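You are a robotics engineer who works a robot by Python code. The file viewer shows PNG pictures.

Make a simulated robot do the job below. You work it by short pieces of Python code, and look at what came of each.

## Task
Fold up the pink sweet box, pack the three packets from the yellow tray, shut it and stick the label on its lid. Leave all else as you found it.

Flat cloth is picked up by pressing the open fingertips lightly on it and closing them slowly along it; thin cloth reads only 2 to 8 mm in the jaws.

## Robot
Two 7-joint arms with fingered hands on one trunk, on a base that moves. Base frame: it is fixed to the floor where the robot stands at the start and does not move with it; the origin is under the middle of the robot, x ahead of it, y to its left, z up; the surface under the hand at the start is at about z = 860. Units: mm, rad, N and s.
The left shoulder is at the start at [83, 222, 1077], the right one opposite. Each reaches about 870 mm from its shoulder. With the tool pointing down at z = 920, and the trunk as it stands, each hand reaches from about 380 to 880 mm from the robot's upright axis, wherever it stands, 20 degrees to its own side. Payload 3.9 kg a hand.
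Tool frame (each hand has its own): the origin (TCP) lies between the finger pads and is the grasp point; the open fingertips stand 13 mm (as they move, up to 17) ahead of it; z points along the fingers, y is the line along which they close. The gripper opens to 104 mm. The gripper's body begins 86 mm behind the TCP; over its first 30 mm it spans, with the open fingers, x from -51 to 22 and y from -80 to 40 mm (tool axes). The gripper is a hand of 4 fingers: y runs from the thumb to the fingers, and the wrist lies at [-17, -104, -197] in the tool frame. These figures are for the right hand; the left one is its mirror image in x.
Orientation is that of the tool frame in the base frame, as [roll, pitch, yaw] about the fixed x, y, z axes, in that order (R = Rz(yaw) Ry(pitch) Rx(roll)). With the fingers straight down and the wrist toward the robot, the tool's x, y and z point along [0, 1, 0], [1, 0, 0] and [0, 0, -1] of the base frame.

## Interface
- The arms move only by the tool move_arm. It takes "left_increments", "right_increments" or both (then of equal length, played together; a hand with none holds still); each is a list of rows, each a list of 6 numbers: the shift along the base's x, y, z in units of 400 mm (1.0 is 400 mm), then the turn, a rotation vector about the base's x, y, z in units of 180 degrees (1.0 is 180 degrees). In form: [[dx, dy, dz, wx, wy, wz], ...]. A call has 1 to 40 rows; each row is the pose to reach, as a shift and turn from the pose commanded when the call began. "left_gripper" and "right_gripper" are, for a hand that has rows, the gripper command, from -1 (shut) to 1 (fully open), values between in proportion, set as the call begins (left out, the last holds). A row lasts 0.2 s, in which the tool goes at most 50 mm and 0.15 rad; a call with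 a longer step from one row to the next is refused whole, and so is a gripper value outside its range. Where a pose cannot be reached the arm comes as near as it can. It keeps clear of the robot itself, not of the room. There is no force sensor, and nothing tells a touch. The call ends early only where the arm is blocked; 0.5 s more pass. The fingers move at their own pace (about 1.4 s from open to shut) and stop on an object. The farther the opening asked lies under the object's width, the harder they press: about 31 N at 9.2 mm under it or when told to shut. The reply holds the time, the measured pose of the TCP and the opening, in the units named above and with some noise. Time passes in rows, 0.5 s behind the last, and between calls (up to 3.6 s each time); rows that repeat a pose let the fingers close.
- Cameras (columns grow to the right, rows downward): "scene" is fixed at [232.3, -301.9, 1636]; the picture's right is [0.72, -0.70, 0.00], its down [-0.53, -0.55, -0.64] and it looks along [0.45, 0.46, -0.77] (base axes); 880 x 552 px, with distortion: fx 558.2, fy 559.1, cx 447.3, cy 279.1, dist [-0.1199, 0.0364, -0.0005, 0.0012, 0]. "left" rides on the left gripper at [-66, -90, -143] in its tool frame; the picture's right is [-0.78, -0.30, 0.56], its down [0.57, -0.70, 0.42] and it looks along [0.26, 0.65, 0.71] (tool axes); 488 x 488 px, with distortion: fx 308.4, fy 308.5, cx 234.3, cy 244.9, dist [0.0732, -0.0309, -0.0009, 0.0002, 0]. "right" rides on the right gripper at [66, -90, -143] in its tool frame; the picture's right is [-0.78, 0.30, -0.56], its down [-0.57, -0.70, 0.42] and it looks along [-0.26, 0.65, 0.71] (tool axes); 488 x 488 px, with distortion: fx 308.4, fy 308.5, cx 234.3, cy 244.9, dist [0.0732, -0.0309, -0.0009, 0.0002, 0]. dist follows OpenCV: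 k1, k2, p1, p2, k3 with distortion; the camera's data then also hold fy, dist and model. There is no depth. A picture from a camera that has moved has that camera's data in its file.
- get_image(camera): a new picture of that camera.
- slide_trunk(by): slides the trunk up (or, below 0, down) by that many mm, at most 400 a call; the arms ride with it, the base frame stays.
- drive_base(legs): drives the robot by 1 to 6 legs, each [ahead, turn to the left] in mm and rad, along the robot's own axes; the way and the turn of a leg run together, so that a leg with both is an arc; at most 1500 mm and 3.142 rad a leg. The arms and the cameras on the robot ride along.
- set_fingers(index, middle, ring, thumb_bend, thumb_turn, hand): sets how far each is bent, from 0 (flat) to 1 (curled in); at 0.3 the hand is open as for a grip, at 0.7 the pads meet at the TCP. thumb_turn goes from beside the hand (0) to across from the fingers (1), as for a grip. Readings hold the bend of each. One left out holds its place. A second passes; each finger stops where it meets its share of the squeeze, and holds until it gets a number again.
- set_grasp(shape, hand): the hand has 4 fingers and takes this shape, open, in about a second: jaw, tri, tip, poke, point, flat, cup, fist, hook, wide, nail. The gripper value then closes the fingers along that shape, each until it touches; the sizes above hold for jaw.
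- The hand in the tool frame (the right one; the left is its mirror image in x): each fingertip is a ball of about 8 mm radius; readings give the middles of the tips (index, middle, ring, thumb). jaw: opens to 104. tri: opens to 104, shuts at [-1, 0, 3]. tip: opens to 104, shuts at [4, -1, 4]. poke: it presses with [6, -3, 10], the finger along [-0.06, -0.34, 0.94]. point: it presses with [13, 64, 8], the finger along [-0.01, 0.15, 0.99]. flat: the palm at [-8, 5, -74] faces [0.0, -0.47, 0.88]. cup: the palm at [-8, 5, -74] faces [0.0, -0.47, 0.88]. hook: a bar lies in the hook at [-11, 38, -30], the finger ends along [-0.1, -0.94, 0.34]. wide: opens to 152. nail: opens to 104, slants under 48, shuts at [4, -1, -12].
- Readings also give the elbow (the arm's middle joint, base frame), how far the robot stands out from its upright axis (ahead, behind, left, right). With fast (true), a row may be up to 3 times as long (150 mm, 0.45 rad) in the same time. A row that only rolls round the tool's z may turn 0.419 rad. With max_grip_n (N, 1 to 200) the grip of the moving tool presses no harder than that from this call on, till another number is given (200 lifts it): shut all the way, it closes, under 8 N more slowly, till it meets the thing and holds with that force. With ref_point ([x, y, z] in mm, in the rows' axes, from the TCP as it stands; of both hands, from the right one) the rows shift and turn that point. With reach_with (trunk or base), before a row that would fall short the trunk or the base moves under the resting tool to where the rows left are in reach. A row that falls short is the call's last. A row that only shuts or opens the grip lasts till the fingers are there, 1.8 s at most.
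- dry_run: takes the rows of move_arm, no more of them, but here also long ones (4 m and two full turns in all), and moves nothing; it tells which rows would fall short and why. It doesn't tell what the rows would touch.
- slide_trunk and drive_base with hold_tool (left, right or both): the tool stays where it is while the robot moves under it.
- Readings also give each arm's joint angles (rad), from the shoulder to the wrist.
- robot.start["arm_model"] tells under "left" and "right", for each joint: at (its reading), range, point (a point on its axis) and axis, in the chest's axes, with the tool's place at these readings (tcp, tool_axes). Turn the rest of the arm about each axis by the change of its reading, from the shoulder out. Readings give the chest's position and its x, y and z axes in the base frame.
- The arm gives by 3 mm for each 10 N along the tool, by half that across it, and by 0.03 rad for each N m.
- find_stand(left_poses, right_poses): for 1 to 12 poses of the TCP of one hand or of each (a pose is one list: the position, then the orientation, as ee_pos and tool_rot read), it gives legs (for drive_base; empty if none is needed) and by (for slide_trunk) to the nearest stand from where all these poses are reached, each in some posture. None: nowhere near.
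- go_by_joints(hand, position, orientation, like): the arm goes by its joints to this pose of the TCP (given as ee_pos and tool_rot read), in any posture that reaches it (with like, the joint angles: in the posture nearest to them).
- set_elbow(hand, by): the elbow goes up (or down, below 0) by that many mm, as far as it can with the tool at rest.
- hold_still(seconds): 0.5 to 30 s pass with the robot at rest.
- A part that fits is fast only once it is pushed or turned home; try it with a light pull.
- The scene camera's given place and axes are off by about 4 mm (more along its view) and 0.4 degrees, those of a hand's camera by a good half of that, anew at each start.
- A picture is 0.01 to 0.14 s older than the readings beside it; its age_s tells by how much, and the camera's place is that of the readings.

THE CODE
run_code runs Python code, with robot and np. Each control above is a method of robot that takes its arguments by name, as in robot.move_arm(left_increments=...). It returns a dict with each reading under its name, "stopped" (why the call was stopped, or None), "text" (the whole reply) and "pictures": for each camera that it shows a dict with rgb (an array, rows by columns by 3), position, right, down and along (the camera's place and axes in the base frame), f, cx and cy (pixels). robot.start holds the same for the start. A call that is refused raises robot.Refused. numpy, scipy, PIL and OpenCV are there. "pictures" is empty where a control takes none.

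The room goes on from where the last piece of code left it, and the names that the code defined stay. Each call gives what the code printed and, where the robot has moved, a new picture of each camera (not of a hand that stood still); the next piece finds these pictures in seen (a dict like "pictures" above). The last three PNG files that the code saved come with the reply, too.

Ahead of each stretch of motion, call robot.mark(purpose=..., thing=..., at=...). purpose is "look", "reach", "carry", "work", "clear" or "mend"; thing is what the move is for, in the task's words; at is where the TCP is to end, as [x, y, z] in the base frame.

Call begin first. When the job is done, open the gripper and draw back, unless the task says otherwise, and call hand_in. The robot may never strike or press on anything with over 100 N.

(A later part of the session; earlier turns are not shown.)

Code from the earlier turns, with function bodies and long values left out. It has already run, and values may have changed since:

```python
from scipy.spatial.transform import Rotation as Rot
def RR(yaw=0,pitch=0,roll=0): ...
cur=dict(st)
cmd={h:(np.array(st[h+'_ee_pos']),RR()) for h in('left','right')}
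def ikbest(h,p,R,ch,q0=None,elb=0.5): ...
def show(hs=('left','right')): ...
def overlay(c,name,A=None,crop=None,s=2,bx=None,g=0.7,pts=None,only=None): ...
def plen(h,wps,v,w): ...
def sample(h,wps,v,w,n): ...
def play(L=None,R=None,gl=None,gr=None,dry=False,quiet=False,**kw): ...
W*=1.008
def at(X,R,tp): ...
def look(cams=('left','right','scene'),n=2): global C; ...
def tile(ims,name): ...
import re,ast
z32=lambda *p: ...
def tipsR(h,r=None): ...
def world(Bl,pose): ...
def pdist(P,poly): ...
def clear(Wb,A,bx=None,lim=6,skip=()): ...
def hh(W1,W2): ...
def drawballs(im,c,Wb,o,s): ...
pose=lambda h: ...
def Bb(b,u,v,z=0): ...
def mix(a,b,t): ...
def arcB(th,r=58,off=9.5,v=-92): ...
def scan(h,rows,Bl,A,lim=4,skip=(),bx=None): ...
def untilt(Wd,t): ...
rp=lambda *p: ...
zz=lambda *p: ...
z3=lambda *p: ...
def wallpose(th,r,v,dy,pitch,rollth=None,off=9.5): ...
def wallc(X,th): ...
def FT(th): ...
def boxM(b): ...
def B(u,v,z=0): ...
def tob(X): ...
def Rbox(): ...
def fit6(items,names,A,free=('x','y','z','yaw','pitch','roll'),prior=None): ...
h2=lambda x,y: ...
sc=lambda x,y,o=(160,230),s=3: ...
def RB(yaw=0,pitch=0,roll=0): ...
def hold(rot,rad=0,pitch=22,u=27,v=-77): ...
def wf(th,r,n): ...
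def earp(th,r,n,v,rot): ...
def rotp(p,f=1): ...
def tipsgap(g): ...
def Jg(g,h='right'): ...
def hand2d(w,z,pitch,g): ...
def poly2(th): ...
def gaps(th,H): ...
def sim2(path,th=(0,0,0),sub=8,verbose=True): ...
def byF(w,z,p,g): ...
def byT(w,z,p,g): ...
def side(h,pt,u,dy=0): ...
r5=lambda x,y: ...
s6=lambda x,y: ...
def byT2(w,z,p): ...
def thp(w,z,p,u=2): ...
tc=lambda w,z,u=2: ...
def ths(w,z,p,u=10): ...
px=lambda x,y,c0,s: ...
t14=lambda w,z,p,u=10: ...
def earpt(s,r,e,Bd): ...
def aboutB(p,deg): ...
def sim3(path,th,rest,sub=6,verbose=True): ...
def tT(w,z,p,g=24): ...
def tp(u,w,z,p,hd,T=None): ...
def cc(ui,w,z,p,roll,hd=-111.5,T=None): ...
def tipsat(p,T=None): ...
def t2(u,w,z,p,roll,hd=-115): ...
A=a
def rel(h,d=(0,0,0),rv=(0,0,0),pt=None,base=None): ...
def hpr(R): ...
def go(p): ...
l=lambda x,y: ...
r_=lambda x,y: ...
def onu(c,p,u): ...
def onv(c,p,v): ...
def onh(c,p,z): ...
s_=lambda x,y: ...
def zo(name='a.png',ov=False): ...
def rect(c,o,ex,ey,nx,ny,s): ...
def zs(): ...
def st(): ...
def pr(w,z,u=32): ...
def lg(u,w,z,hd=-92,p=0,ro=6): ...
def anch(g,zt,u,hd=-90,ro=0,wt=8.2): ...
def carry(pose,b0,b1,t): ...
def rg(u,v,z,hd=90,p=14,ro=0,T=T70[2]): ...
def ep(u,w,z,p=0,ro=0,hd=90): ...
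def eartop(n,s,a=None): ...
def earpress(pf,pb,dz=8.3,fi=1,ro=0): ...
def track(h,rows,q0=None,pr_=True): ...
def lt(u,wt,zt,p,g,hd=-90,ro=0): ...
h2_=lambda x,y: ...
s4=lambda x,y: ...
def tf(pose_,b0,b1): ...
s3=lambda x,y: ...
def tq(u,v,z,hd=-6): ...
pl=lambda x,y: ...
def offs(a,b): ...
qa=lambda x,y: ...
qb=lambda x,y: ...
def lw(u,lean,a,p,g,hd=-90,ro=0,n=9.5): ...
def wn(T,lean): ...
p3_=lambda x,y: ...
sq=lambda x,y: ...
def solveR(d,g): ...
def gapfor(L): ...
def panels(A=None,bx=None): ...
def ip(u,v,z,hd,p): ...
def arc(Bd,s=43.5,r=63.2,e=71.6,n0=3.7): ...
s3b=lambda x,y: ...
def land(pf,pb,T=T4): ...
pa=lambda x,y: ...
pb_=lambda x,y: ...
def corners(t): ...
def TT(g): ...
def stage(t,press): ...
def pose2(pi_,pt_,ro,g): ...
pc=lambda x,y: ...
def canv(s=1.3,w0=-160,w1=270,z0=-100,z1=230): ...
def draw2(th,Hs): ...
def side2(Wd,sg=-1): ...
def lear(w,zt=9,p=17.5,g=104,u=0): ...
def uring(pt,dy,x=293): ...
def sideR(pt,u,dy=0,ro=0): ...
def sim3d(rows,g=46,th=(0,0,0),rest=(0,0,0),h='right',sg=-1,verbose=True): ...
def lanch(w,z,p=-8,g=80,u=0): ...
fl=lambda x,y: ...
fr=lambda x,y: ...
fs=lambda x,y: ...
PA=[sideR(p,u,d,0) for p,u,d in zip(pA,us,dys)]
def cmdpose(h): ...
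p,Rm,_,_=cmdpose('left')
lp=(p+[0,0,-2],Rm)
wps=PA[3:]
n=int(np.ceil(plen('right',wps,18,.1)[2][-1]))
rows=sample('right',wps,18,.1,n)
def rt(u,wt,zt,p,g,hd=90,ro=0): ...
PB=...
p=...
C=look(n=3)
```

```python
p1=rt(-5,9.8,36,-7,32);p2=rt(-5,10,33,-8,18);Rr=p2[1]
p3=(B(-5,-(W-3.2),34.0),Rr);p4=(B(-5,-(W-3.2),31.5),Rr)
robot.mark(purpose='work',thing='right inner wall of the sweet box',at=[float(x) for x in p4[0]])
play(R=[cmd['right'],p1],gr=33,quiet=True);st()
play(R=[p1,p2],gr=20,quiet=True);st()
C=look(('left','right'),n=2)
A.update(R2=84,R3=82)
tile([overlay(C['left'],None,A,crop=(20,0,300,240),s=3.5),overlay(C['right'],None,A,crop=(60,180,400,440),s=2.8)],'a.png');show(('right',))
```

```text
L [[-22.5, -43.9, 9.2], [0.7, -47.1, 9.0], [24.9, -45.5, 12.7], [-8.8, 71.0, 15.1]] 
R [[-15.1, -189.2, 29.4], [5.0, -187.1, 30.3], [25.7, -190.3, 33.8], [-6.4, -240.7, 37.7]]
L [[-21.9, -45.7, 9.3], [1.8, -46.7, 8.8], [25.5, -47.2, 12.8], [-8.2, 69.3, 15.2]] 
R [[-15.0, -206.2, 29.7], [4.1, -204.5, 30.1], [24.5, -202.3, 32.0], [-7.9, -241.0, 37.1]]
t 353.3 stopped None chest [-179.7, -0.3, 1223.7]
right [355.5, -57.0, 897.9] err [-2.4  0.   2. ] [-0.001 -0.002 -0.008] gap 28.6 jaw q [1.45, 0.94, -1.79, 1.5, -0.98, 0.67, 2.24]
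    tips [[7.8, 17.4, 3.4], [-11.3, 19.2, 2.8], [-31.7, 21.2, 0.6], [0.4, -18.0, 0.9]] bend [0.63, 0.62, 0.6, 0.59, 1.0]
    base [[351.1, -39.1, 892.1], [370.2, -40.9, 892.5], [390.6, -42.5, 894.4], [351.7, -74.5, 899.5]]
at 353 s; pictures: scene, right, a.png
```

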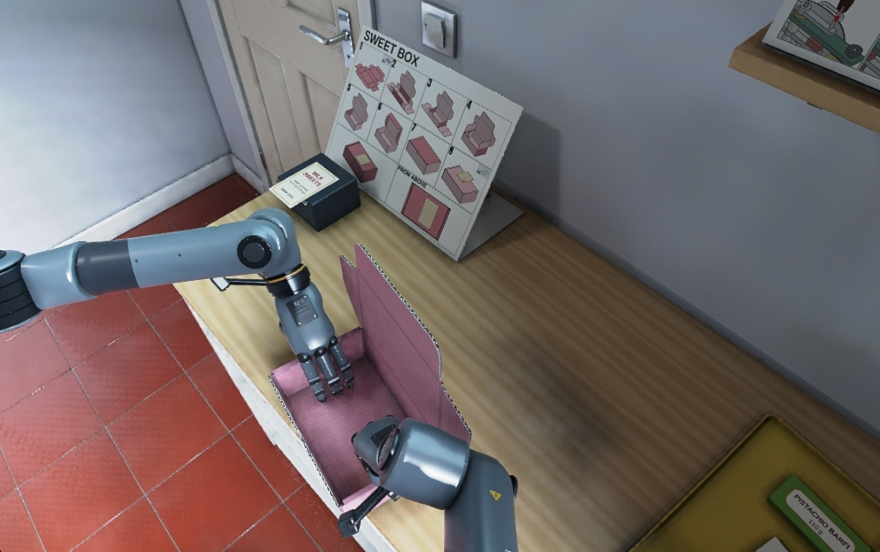

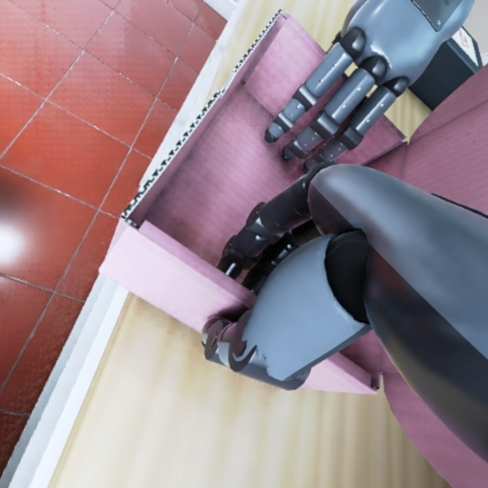

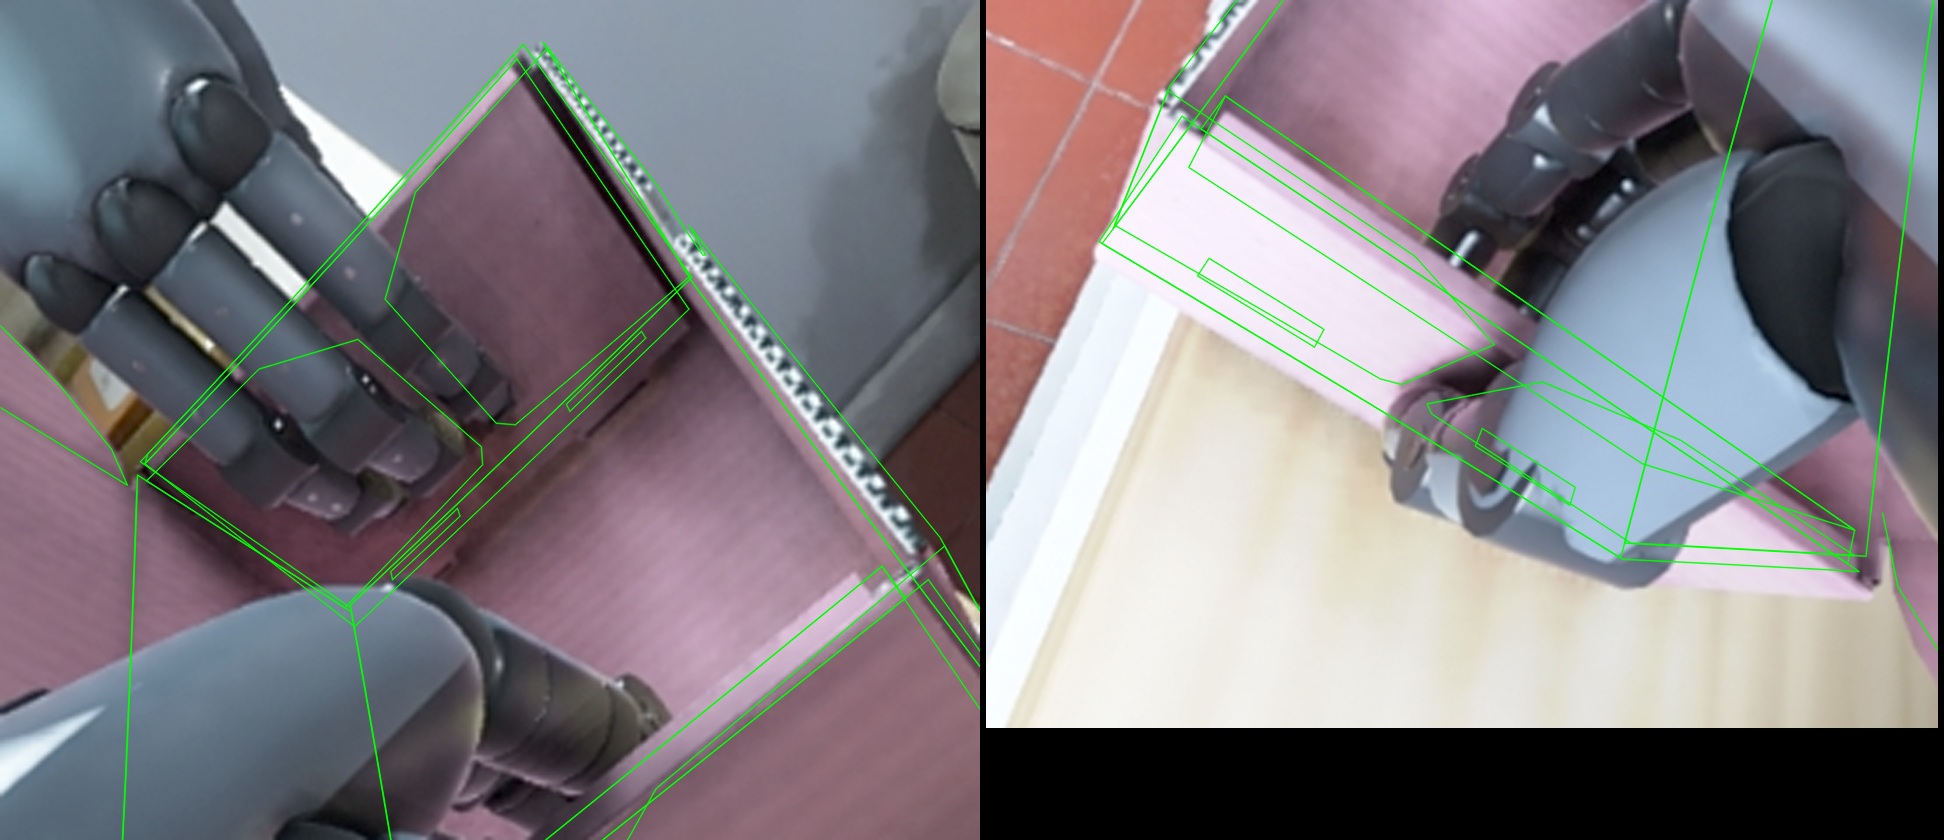

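```python
p3=(B(-5,-(W-3.0),37.0),Rr);p4=(B(-5,-(W-3.0),34.5),Rr)
play(R=[p3,p3,p3,p4],gr=6);st()
C=look(n=3)
A.update(R2=86,R3=94)
tile([overlay(C['left'],None,None,crop=(20,0,220,190),s=5),overlay(C['right'],None,A,crop=(60,180,400,440),s=2.8)],'a.png')
```

```text
t 354.6 stopped None chest [-179.9, -0.5, 1223.8]
right [355.9, -63.4, 898.4] err [-1.  -1.3  1.5] [ 0.001 -0.    -0.009] gap 17.7 jaw q [1.44, 0.96, -1.79, 1.5, -0.98, 0.67, 2.23]
    tips [[7.5, 12.0, 1.6], [-11.5, 13.2, 2.2], [-30.5, 14.8, -0.6], [-1.2, -10.8, 1.2]] bend [0.69, 0.67, 0.65, 0.64, 1.0]
    base [[350.8, -50.5, 895.2], [369.6, -53.1, 894.4], [388.7, -54.8, 896.9], [355.0, -74.3, 898.7]]
L [[-21.3, -46.6, 9.6], [2.4, -47.6, 9.1], [26.1, -48.1, 13.1], [-7.6, 68.4, 15.5]] 
R [[-13.2, -217.5, 32.8], [5.8, -216.6, 32.0], [24.9, -214.8, 34.5], [-4.7, -240.1, 36.3]]
at 355 s; pictures: scene, right, a.png
```

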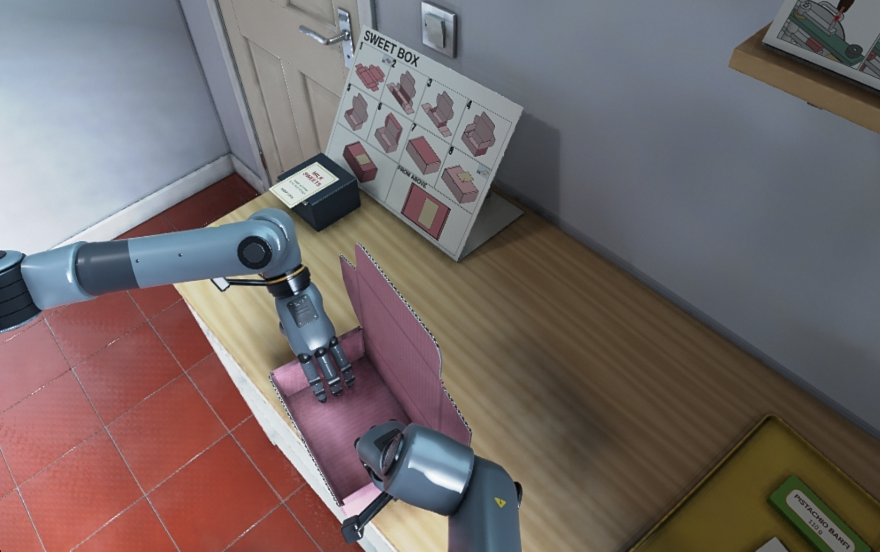

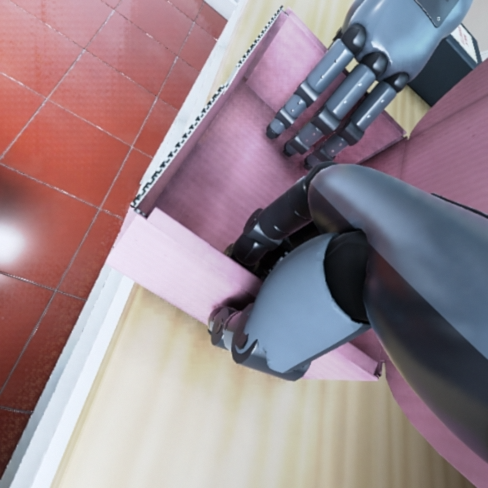

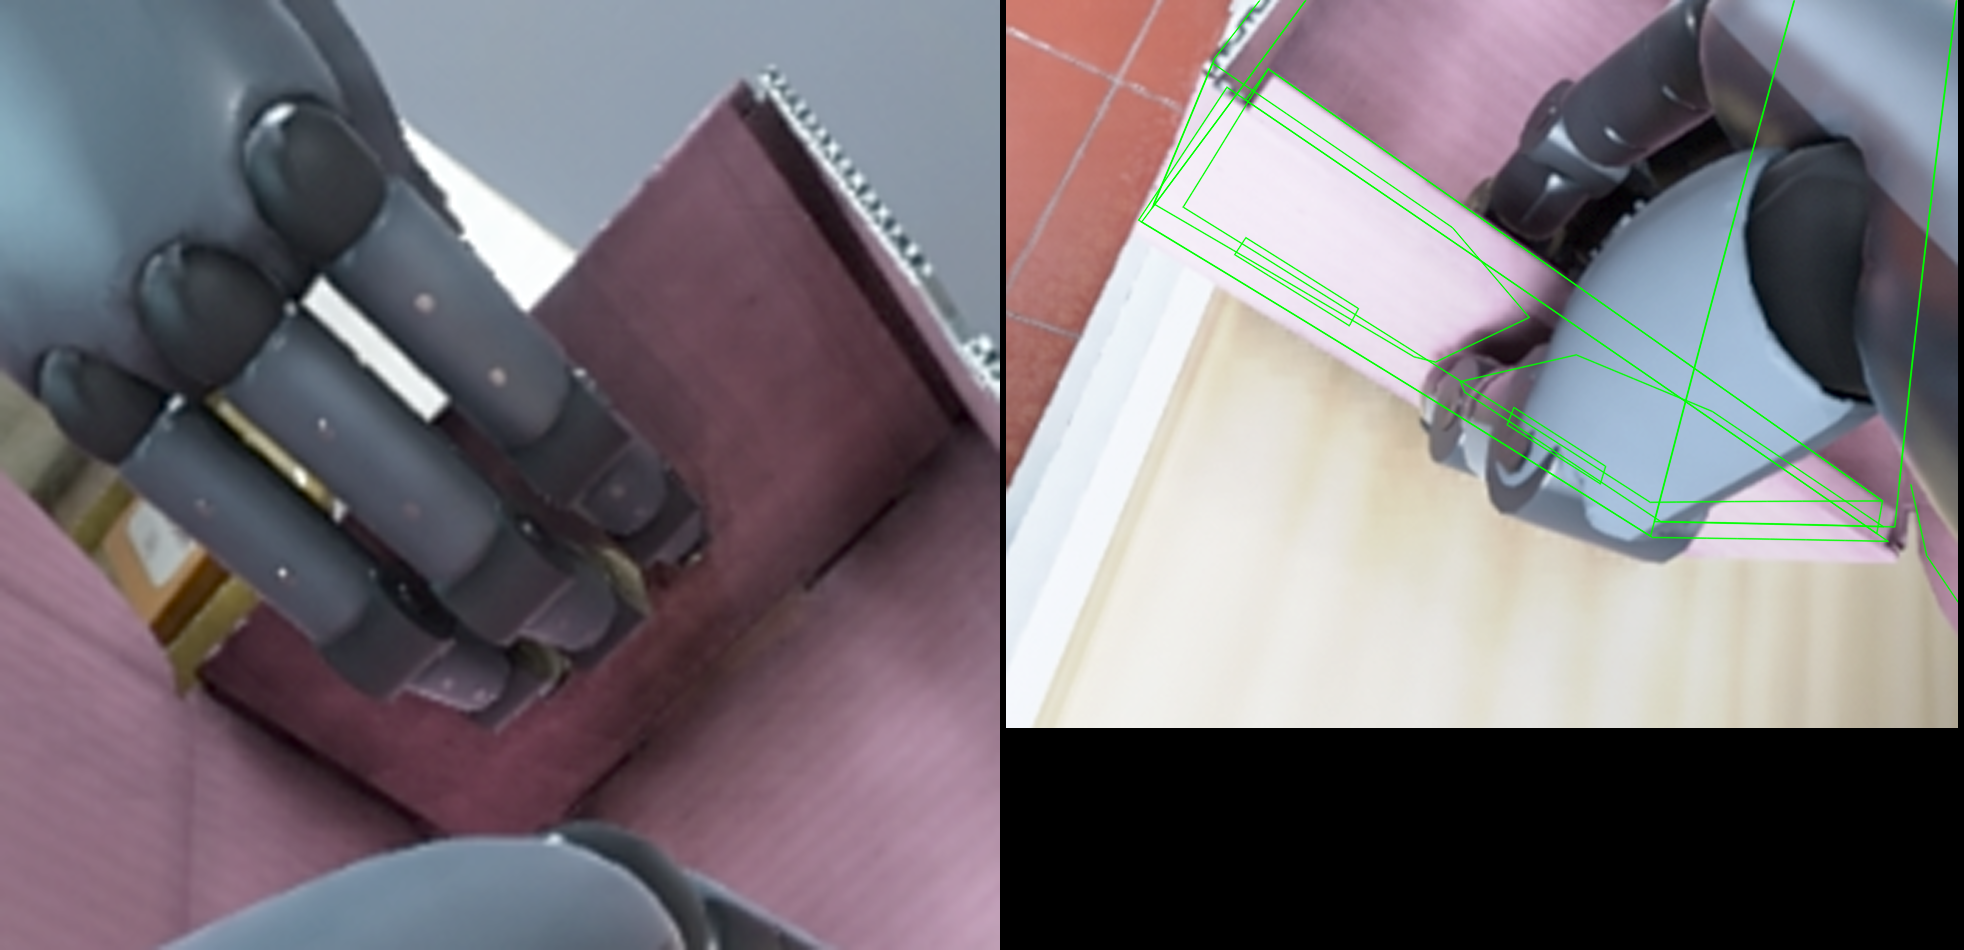

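```python
C=look(n=6)
cl,cr,cs=C['left'],C['right'],C['scene']
tile([overlay(cl,None,None,crop=(110,60,230,180),s=8,g=0.6),overlay(cl,None,A,crop=(110,60,230,180),s=8,g=0.6,only=['slotR1','slotR-1','R3','F','B'])],'a.png')
tile([overlay(cr,None,None,crop=(95,180,185,290),s=9,g=1.8),overlay(cr,None,None,crop=(320,320,410,400),s=9,g=1.5)],'b.png')
tile([overlay(cl,None,None,crop=(140,0,200,50),s=14,g=0.7),overlay(cl,None,None,crop=(40,110,100,160),s=14,g=0.6)],'c.png')
```

```text
at 355 s; pictures: a.png, b.png, c.png
```

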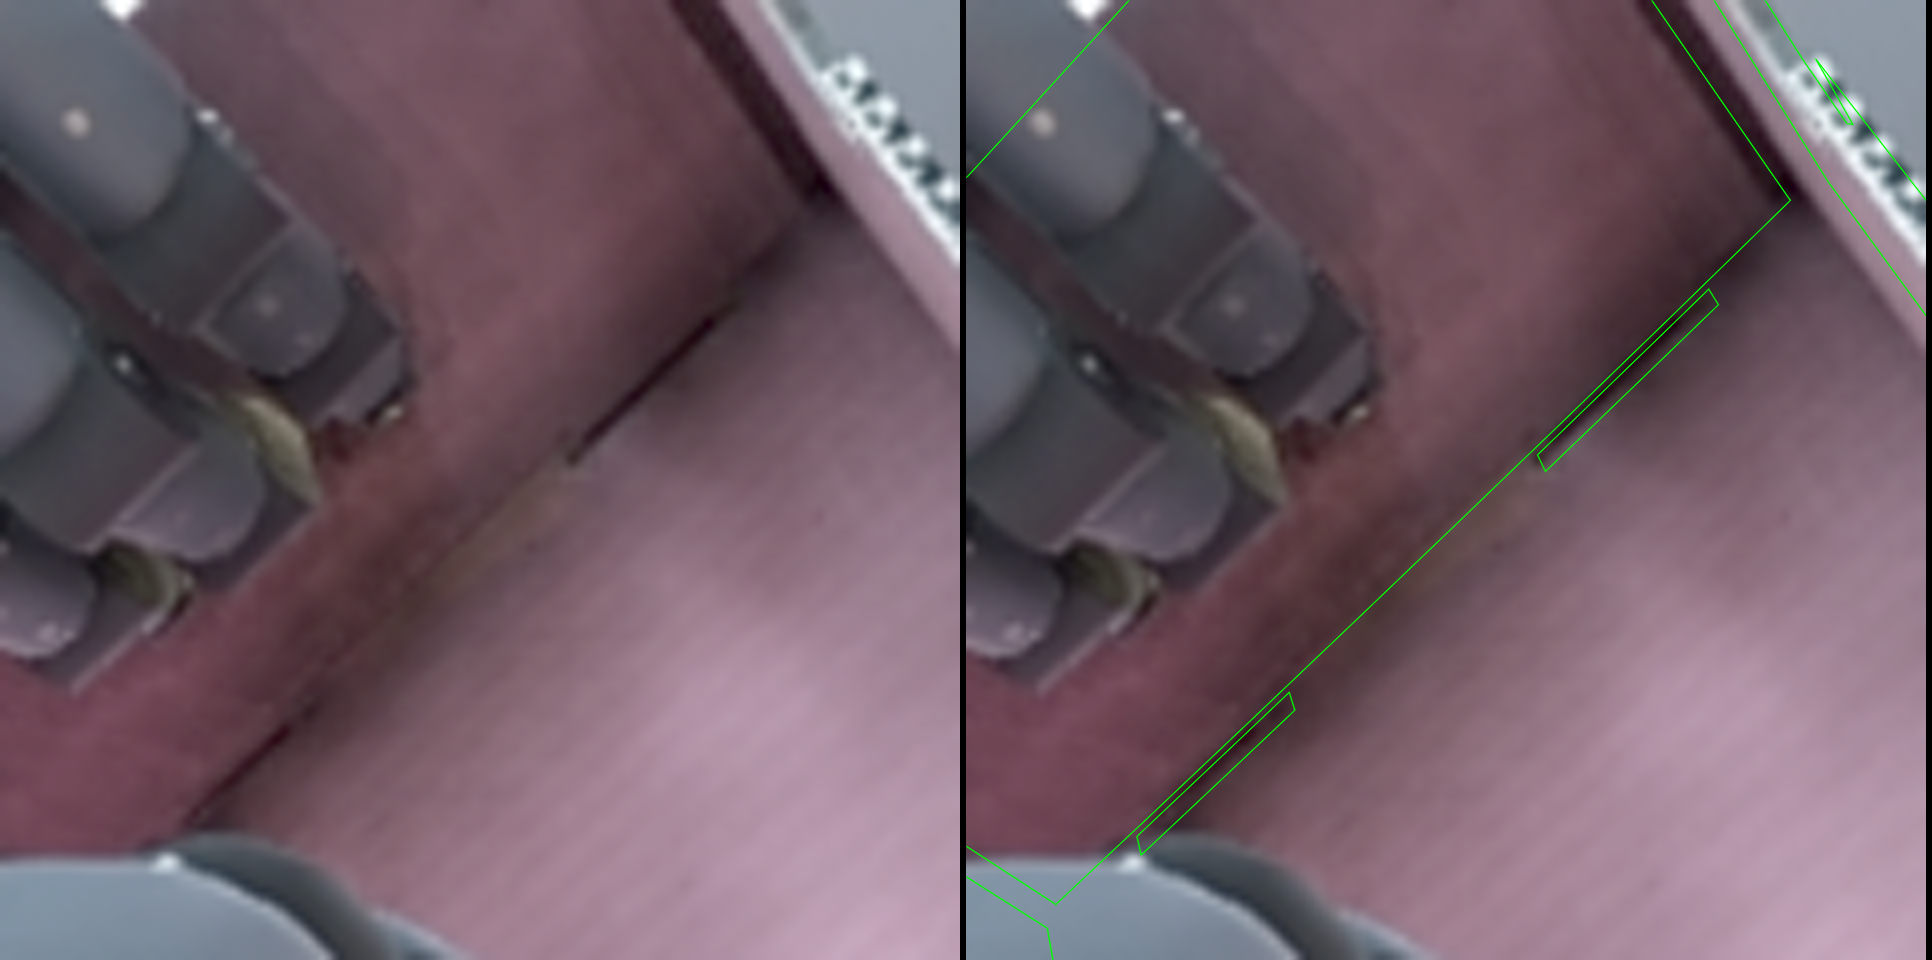

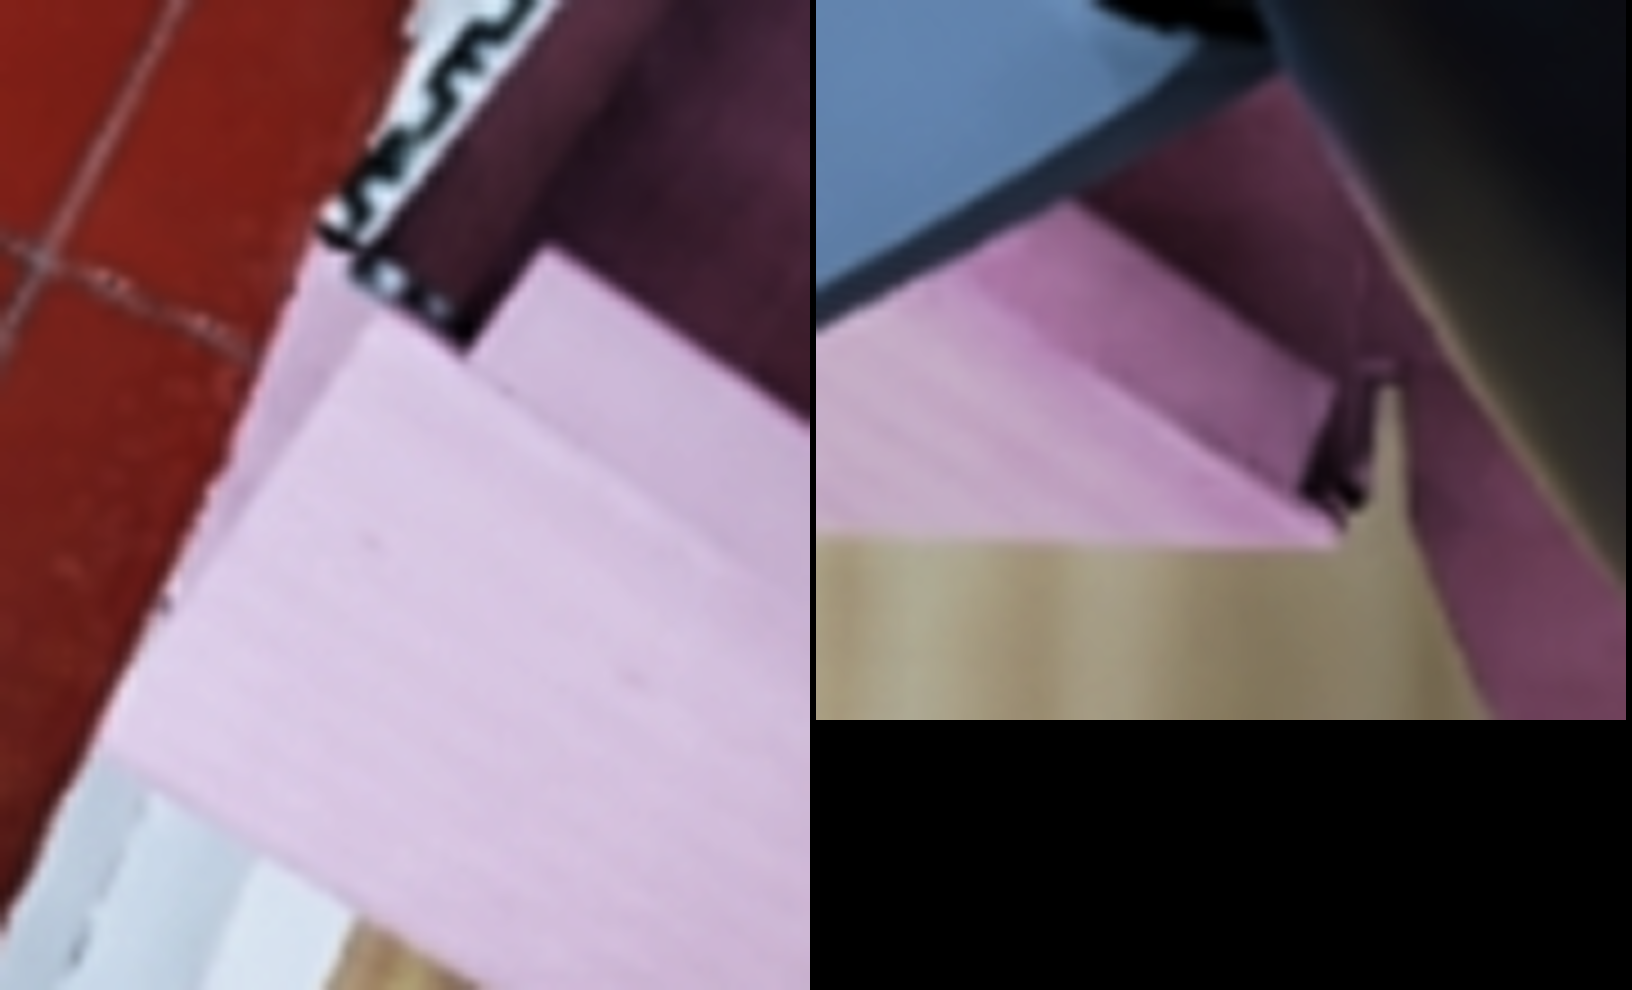

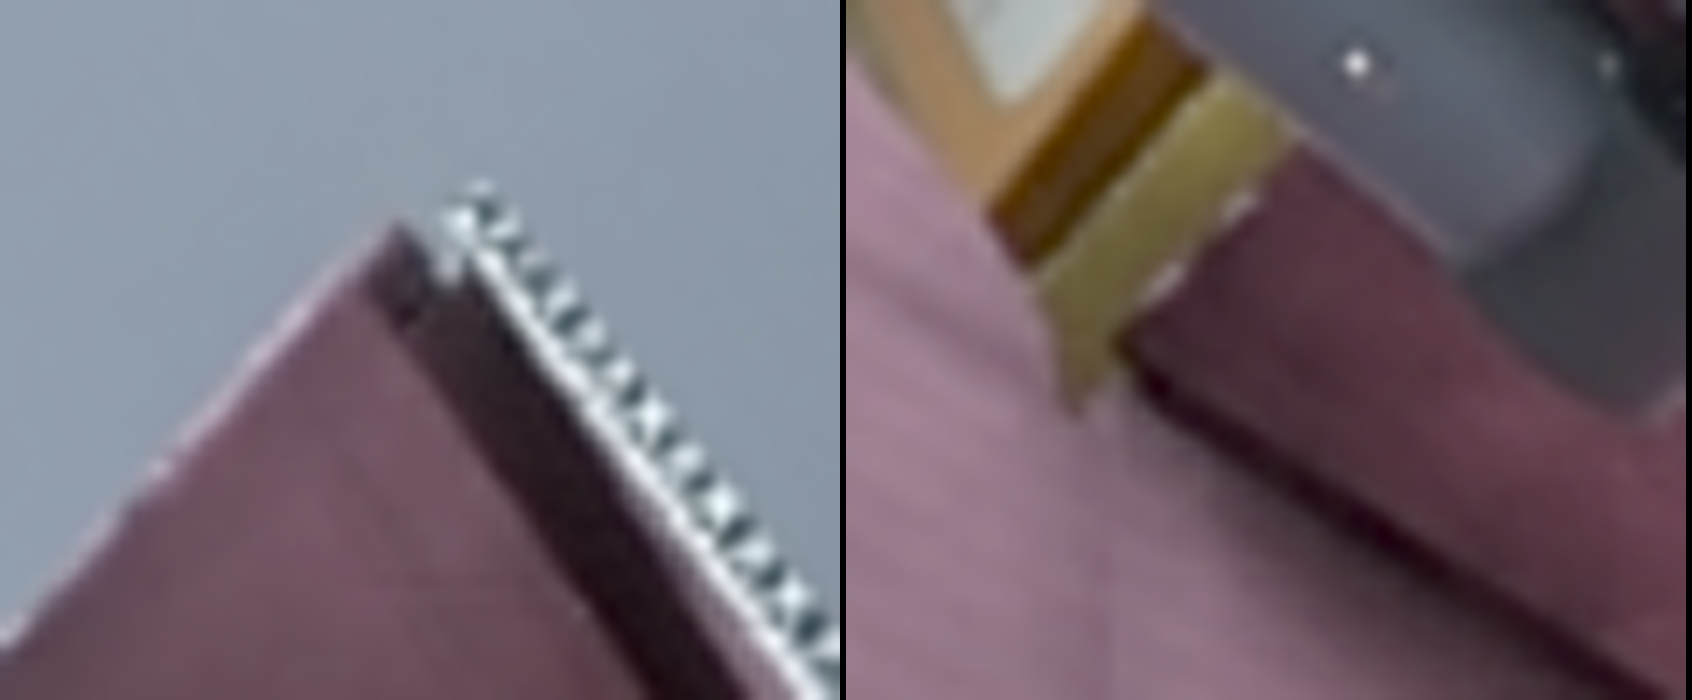

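```python
p0=cmd['right'];p5=(p0[0]+[0,0,-5],p0[1])
robot.mark(purpose='work',thing='right inner wall of the sweet box',at=[float(x) for x in p5[0]])
play(R=[p0,p0,p5,p5],gr=6,max_grip_n=6);st()
C=look(n=6)
cl,cr,cs=C['left'],C['right'],C['scene']
tile([overlay(cl,None,None,crop=(110,60,230,180),s=8,g=0.6),overlay(cl,None,A,crop=(110,60,230,180),s=8,g=0.6,only=['slotR1','slotR-1','R3','F','B'])],'a.png')
tile([overlay(cr,None,None,crop=(95,180,185,290),s=9,g=1.8),overlay(cr,None,None,crop=(320,320,410,400),s=9,g=1.5)],'b.png')
tile([overlay(cl,None,None,crop=(140,0,200,50),s=14,g=0.7),overlay(cl,None,None,crop=(40,110,100,160),s=14,g=0.6)],'c.png')
```

```text
t 356.0 stopped None chest [-179.7, -0.5, 1223.7]
right [355.9, -62.3, 895.5] err [-1.  -0.2  3.6] [-0.    -0.001 -0.002] gap 9.7 jaw q [1.44, 0.96, -1.79, 1.5, -0.98, 0.67, 2.22]
    tips [[7.9, 10.1, 3.1], [-11.7, 11.0, 3.7], [-30.7, 12.5, -0.4], [-1.3, -12.7, 1.5]] bend [0.69, 0.68, 0.67, 0.66, 1.0]
    base [[349.9, -51.4, 891.0], [369.3, -54.3, 890.3], [388.4, -55.8, 894.2], [354.8, -75.1, 895.8]]
L [[-22.4, -45.1, 9.0], [1.3, -46.2, 8.5], [25.0, -46.7, 12.5], [-8.7, 69.8, 14.9]] 
R [[-13.8, -218.6, 28.6], [5.8, -217.8, 27.9], [24.8, -215.8, 31.8], [-4.7, -240.9, 33.4]]
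at 356 s; pictures: scene, right, a.png, b.png, c.png
```

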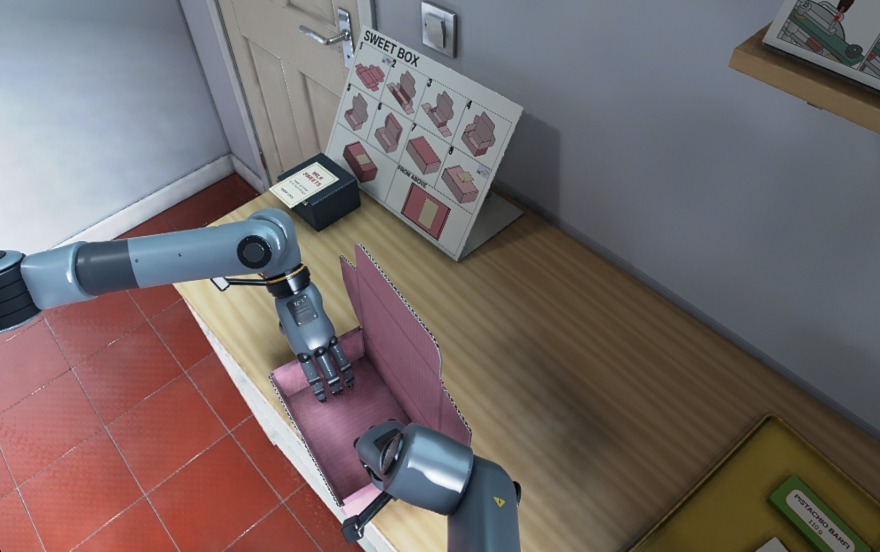

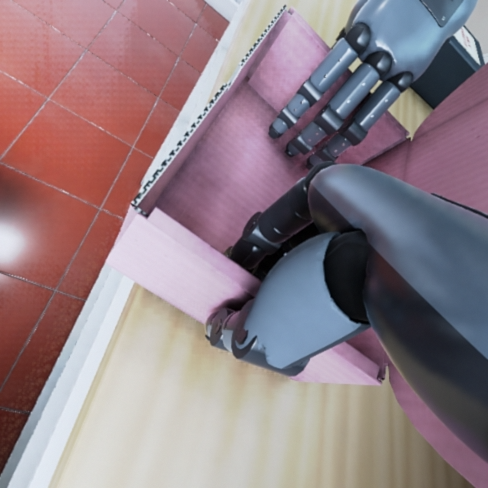

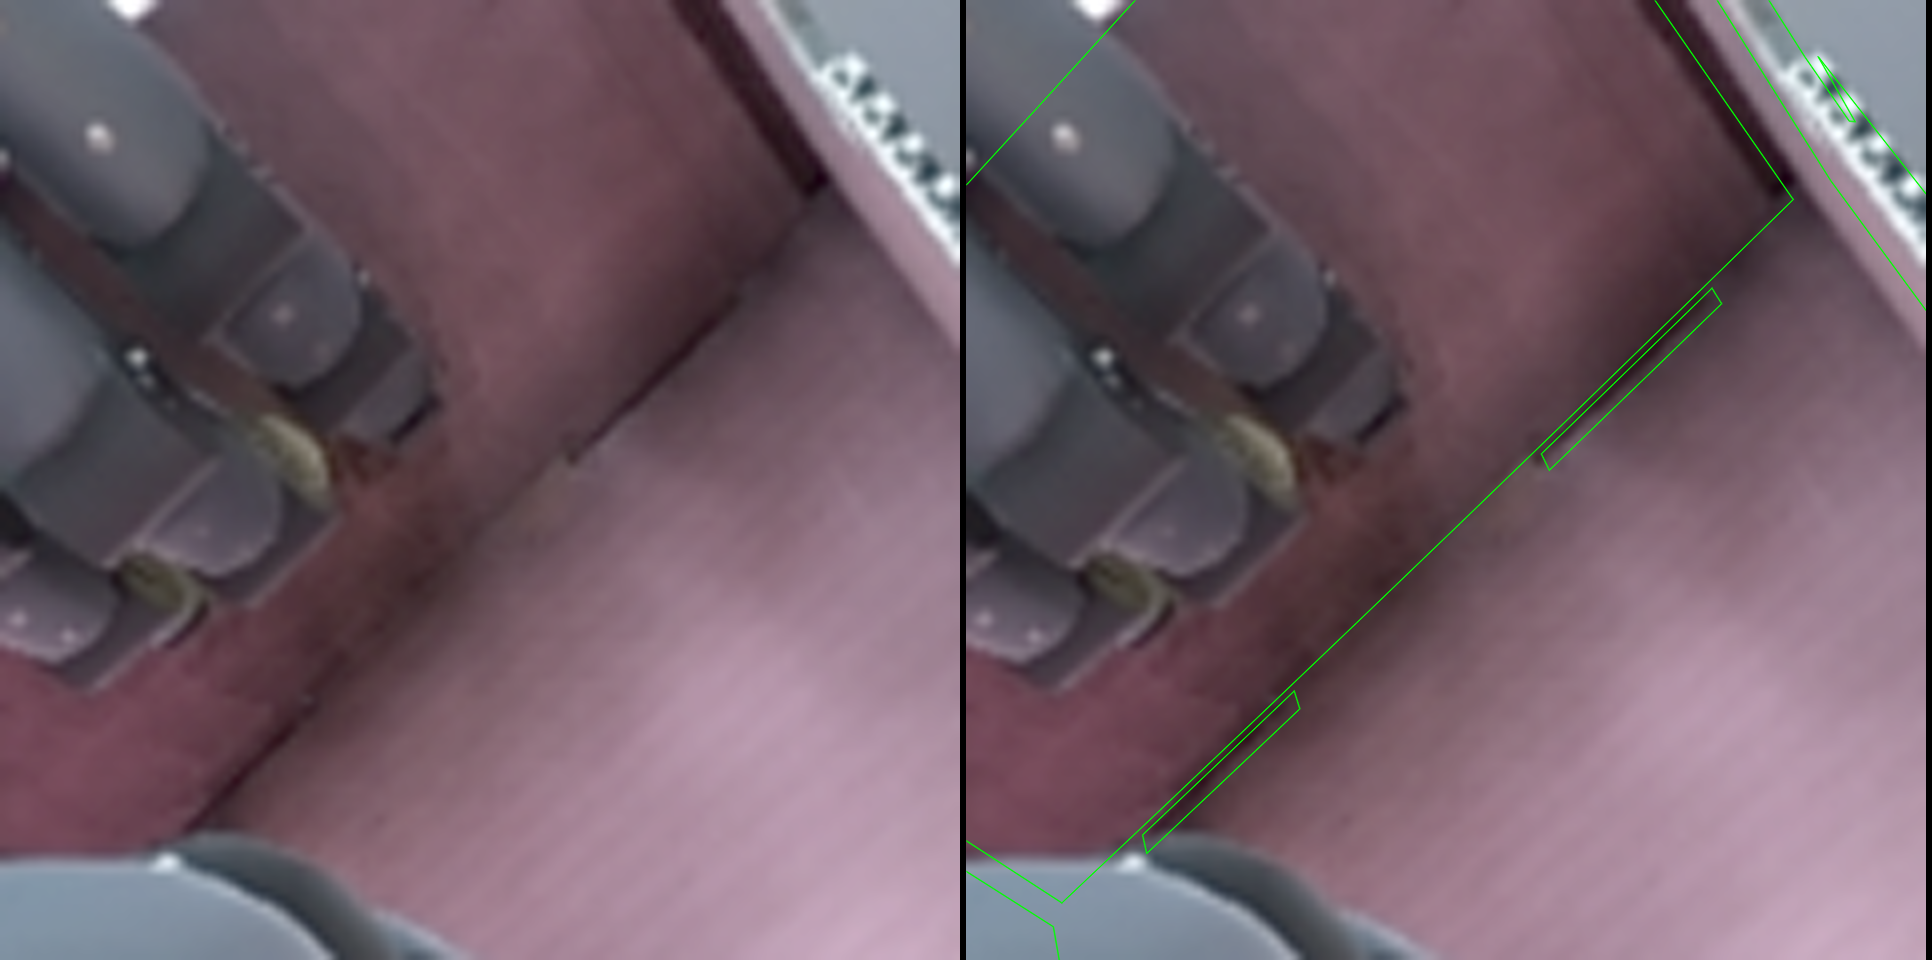

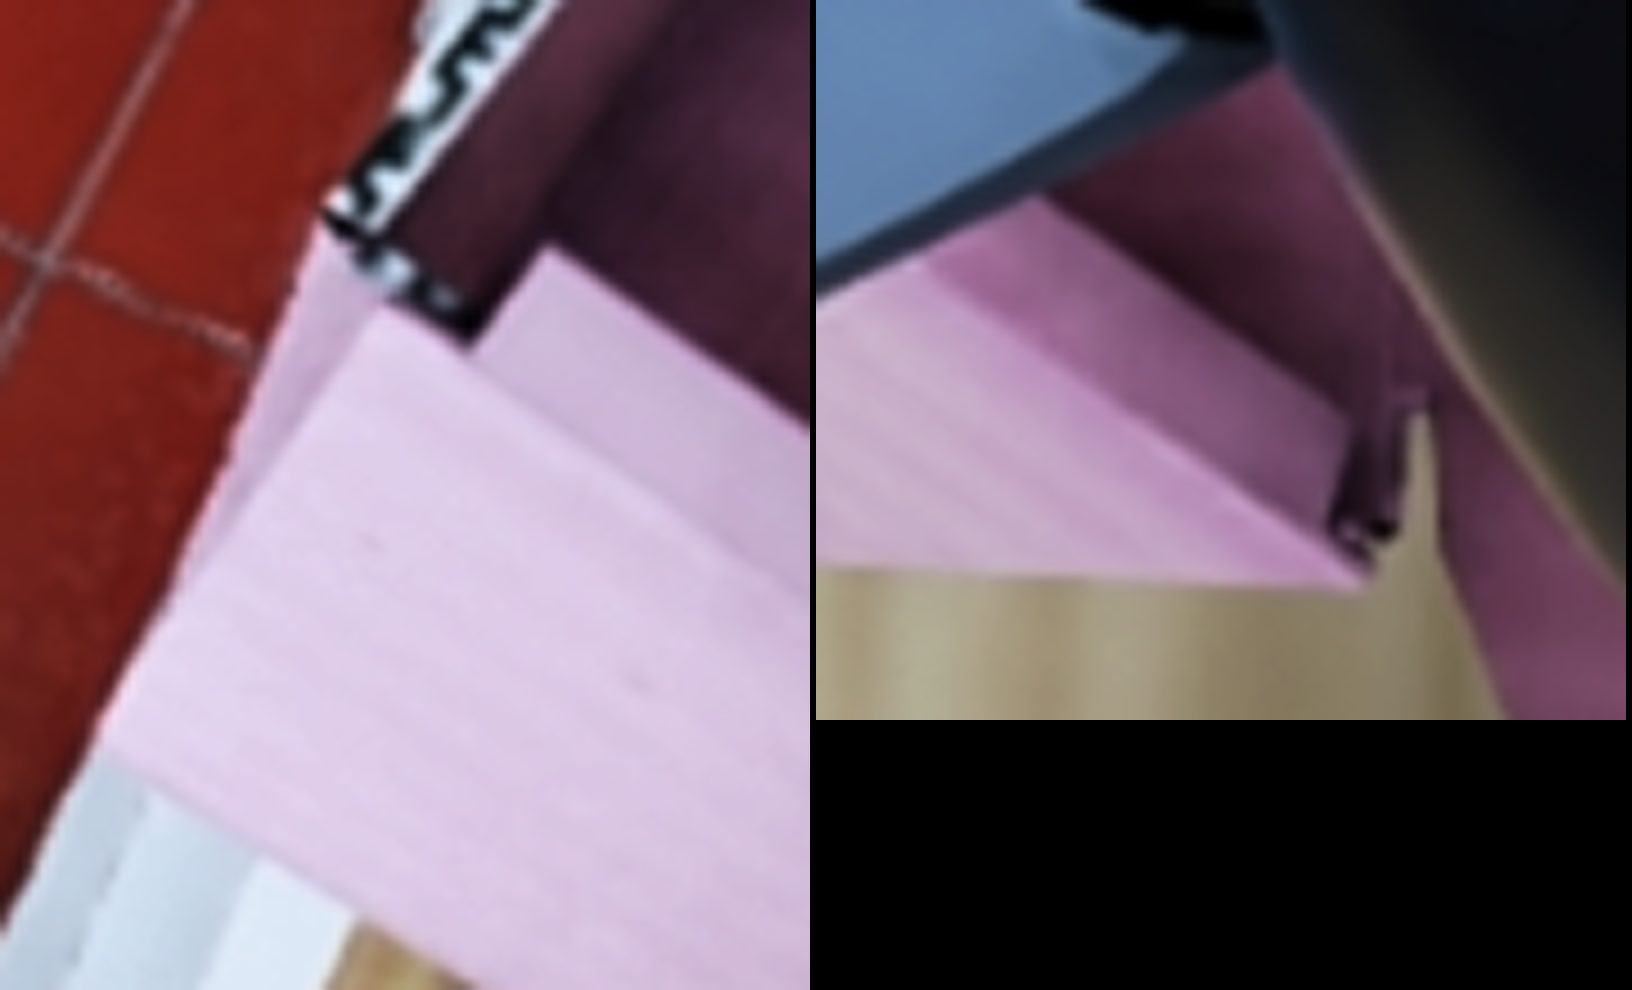

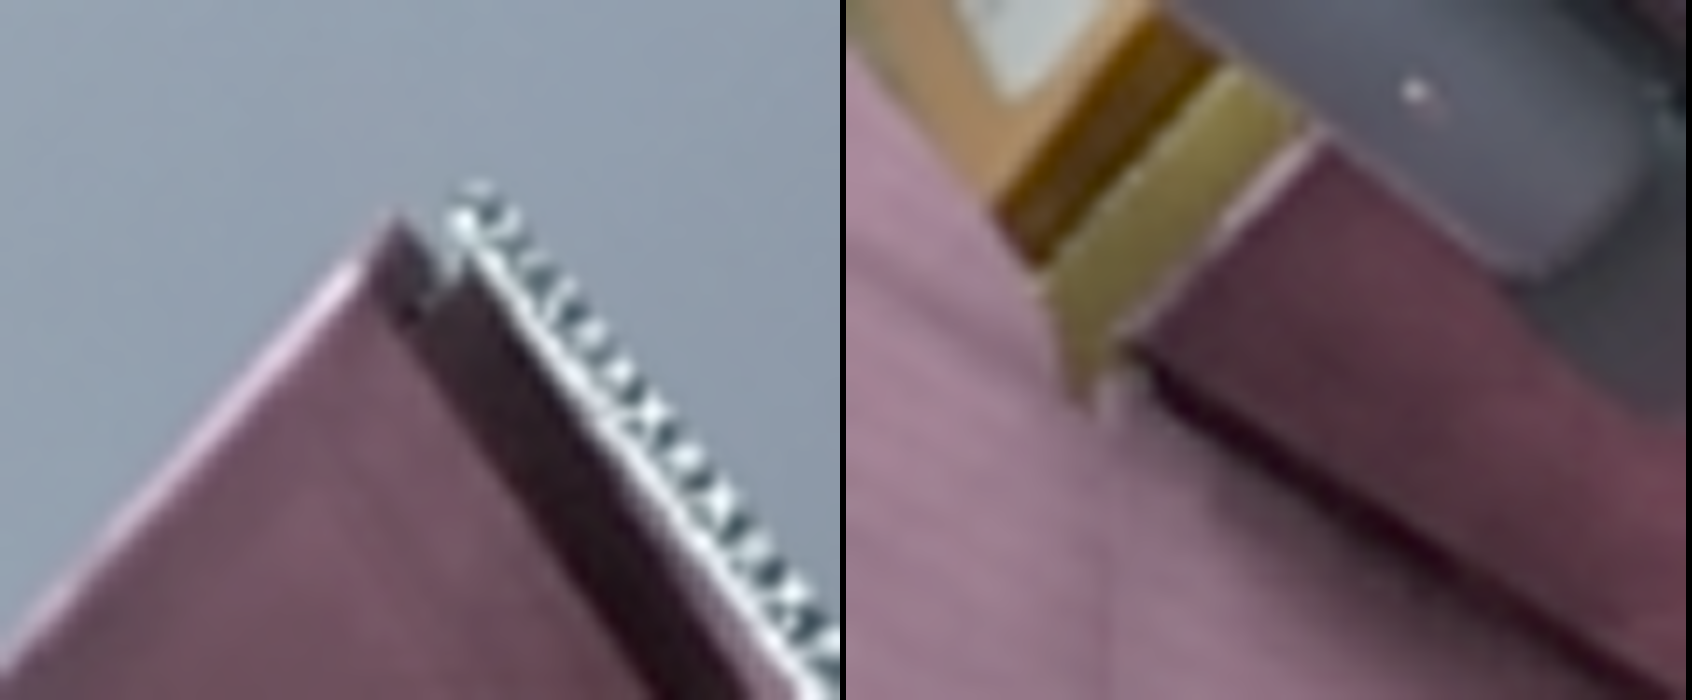

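```python
A.update(R1=90,R2=90,R3=90)
def ee(p): return [float(x) for x in p[0]]+[float(x) for x in Rot.from_matrix(p[1]).as_euler('xyz')]
print(ee(pose('right')),cur['right_tool_rot'])
bx=585;by=-30
Rp=[(np.array([732,-513,872.]),RR(-11,0)),(np.array([603,-484,872.]),RR(71,0)),(np.array([481,-428,872.]),RR(-5,0)),(np.array([bx,by+40,875.]),RR(90,0)),(np.array([bx+110,by-160,1010.]),RR(90,45)),(np.array([bx-130,by,990.]),RR(0,30))]
Lp=[(np.array([558,483,933.]),RR(0,60)),(np.array([bx+110,by+160,1010.]),RR(-90,45)),(np.array([bx-50,by,980.]),RR(0,60))]
print(robot.find_stand(left_poses=[ee(p) for p in Lp],right_poses=[ee(p) for p in Rp])['text'])
for x0 in (0,-60):
    chx=np.array([x0,0,1222.])
    for h,ps in(('right',Rp),('left',Lp)):
        for p in ps:
            q,e1,e2,m=ikbest(h,p[0],p[1],chx,q0=[0.6,0.8,-0.8,1.6,1.2,-1.2,0.3]);print(x0,h,p[0],q.round(2),round(e1,1),round(e2,1),round(m,2))
```

```text
[355.9, -62.3, 895.5, -3.002, 0.001000000000000112, 2.955] [-3.002, 0.001, 2.955]
legs: [[225.0, 0.0]]
by: -100.0
0 right [ 732. -513.  872.] [ 0.91  0.86 -0.79  0.69  1.15 -0.75  0.15] 0.0 0.0 0.65
0 right [ 603. -484.  872.] [ 0.89  0.93 -0.54  0.57  1.76 -1.49 -1.61] 0.0 0.1 0.51
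0 right [ 481. -428.  872.] [-0.28  0.88  0.05  2.07  0.63 -1.06  0.41] 0.0 0.0 0.44
0 right [585.  10. 875.] [ 0.9   0.53 -0.88  1.43  1.44 -1.16 -0.76] 0.0 0.0 0.85
0 right [ 695. -190. 1010.] [ 1.15  0.48  0.19  0.36  1.59 -1.71 -1.61] 1.7 6.2 0.29
0 right [455. -30. 990.] [-0.1   0.2  -0.92  2.27 -0.83 -1.26  0.84] 0.0 0.0 0.24
0 left [558. 483. 933.] [-0.35  0.76  0.04  1.77  0.79  0.29 -0.04] 0.0 0.0 0.74
0 left [ 695.  130. 1010.] [ 1.17  0.4   0.15  0.37  1.62 -1.68 -1.59] 0.8 2.7 0.33
0 left [535. -30. 980.] [ 0.43  0.45 -1.21  1.78 -1.17 -1.29  1.69] 0.0 0.0 0.71
-60 right [ 732. -513.  872.] [ 1.13  0.71 -1.53  0.36  1.57 -0.34  0.29] 6.5 13.1 0.33
-60 right [ 603. -484.  872.] [ 1.03  0.8  -0.5   0.36  1.59 -1.33 -1.68] 3.1 10.6 0.33
-60 right [ 481. -428.  872.] [-0.05  1.08 -0.18  1.9   0.71 -0.96  0.55] 0.0 0.0 0.62
-60 right [585.  10. 875.] [ 1.05  0.36 -0.84  1.02  1.5  -1.2  -0.97] 0.0 0.0 0.76
-60 right [ 695. -190. 1010.] [ 1.18  0.47  0.15  0.36  1.57 -1.46 -1.63] 5.5 19.6 0.32
-60 right [455. -30. 990.] [ 0.15  0.29 -0.85  2.15 -0.63 -1.31  0.94] 0.0 0.0 0.36
-60 left [558. 483. 933.] [-0.14  0.78 -0.05  1.62  0.87  0.26 -0.1 ] 0.0 0.0 0.9
-60 left [ 695.  130. 1010.] [ 1.2   0.39  0.13  0.36  1.57 -1.43 -1.61] 4.7 16.4 0.32
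-60 left [535. -30. 980.] [ 0.58  0.45 -1.21  1.63 -1.06 -1.25  1.78] 0.0 0.0 0.76
at 356 s; pictures: scene
```

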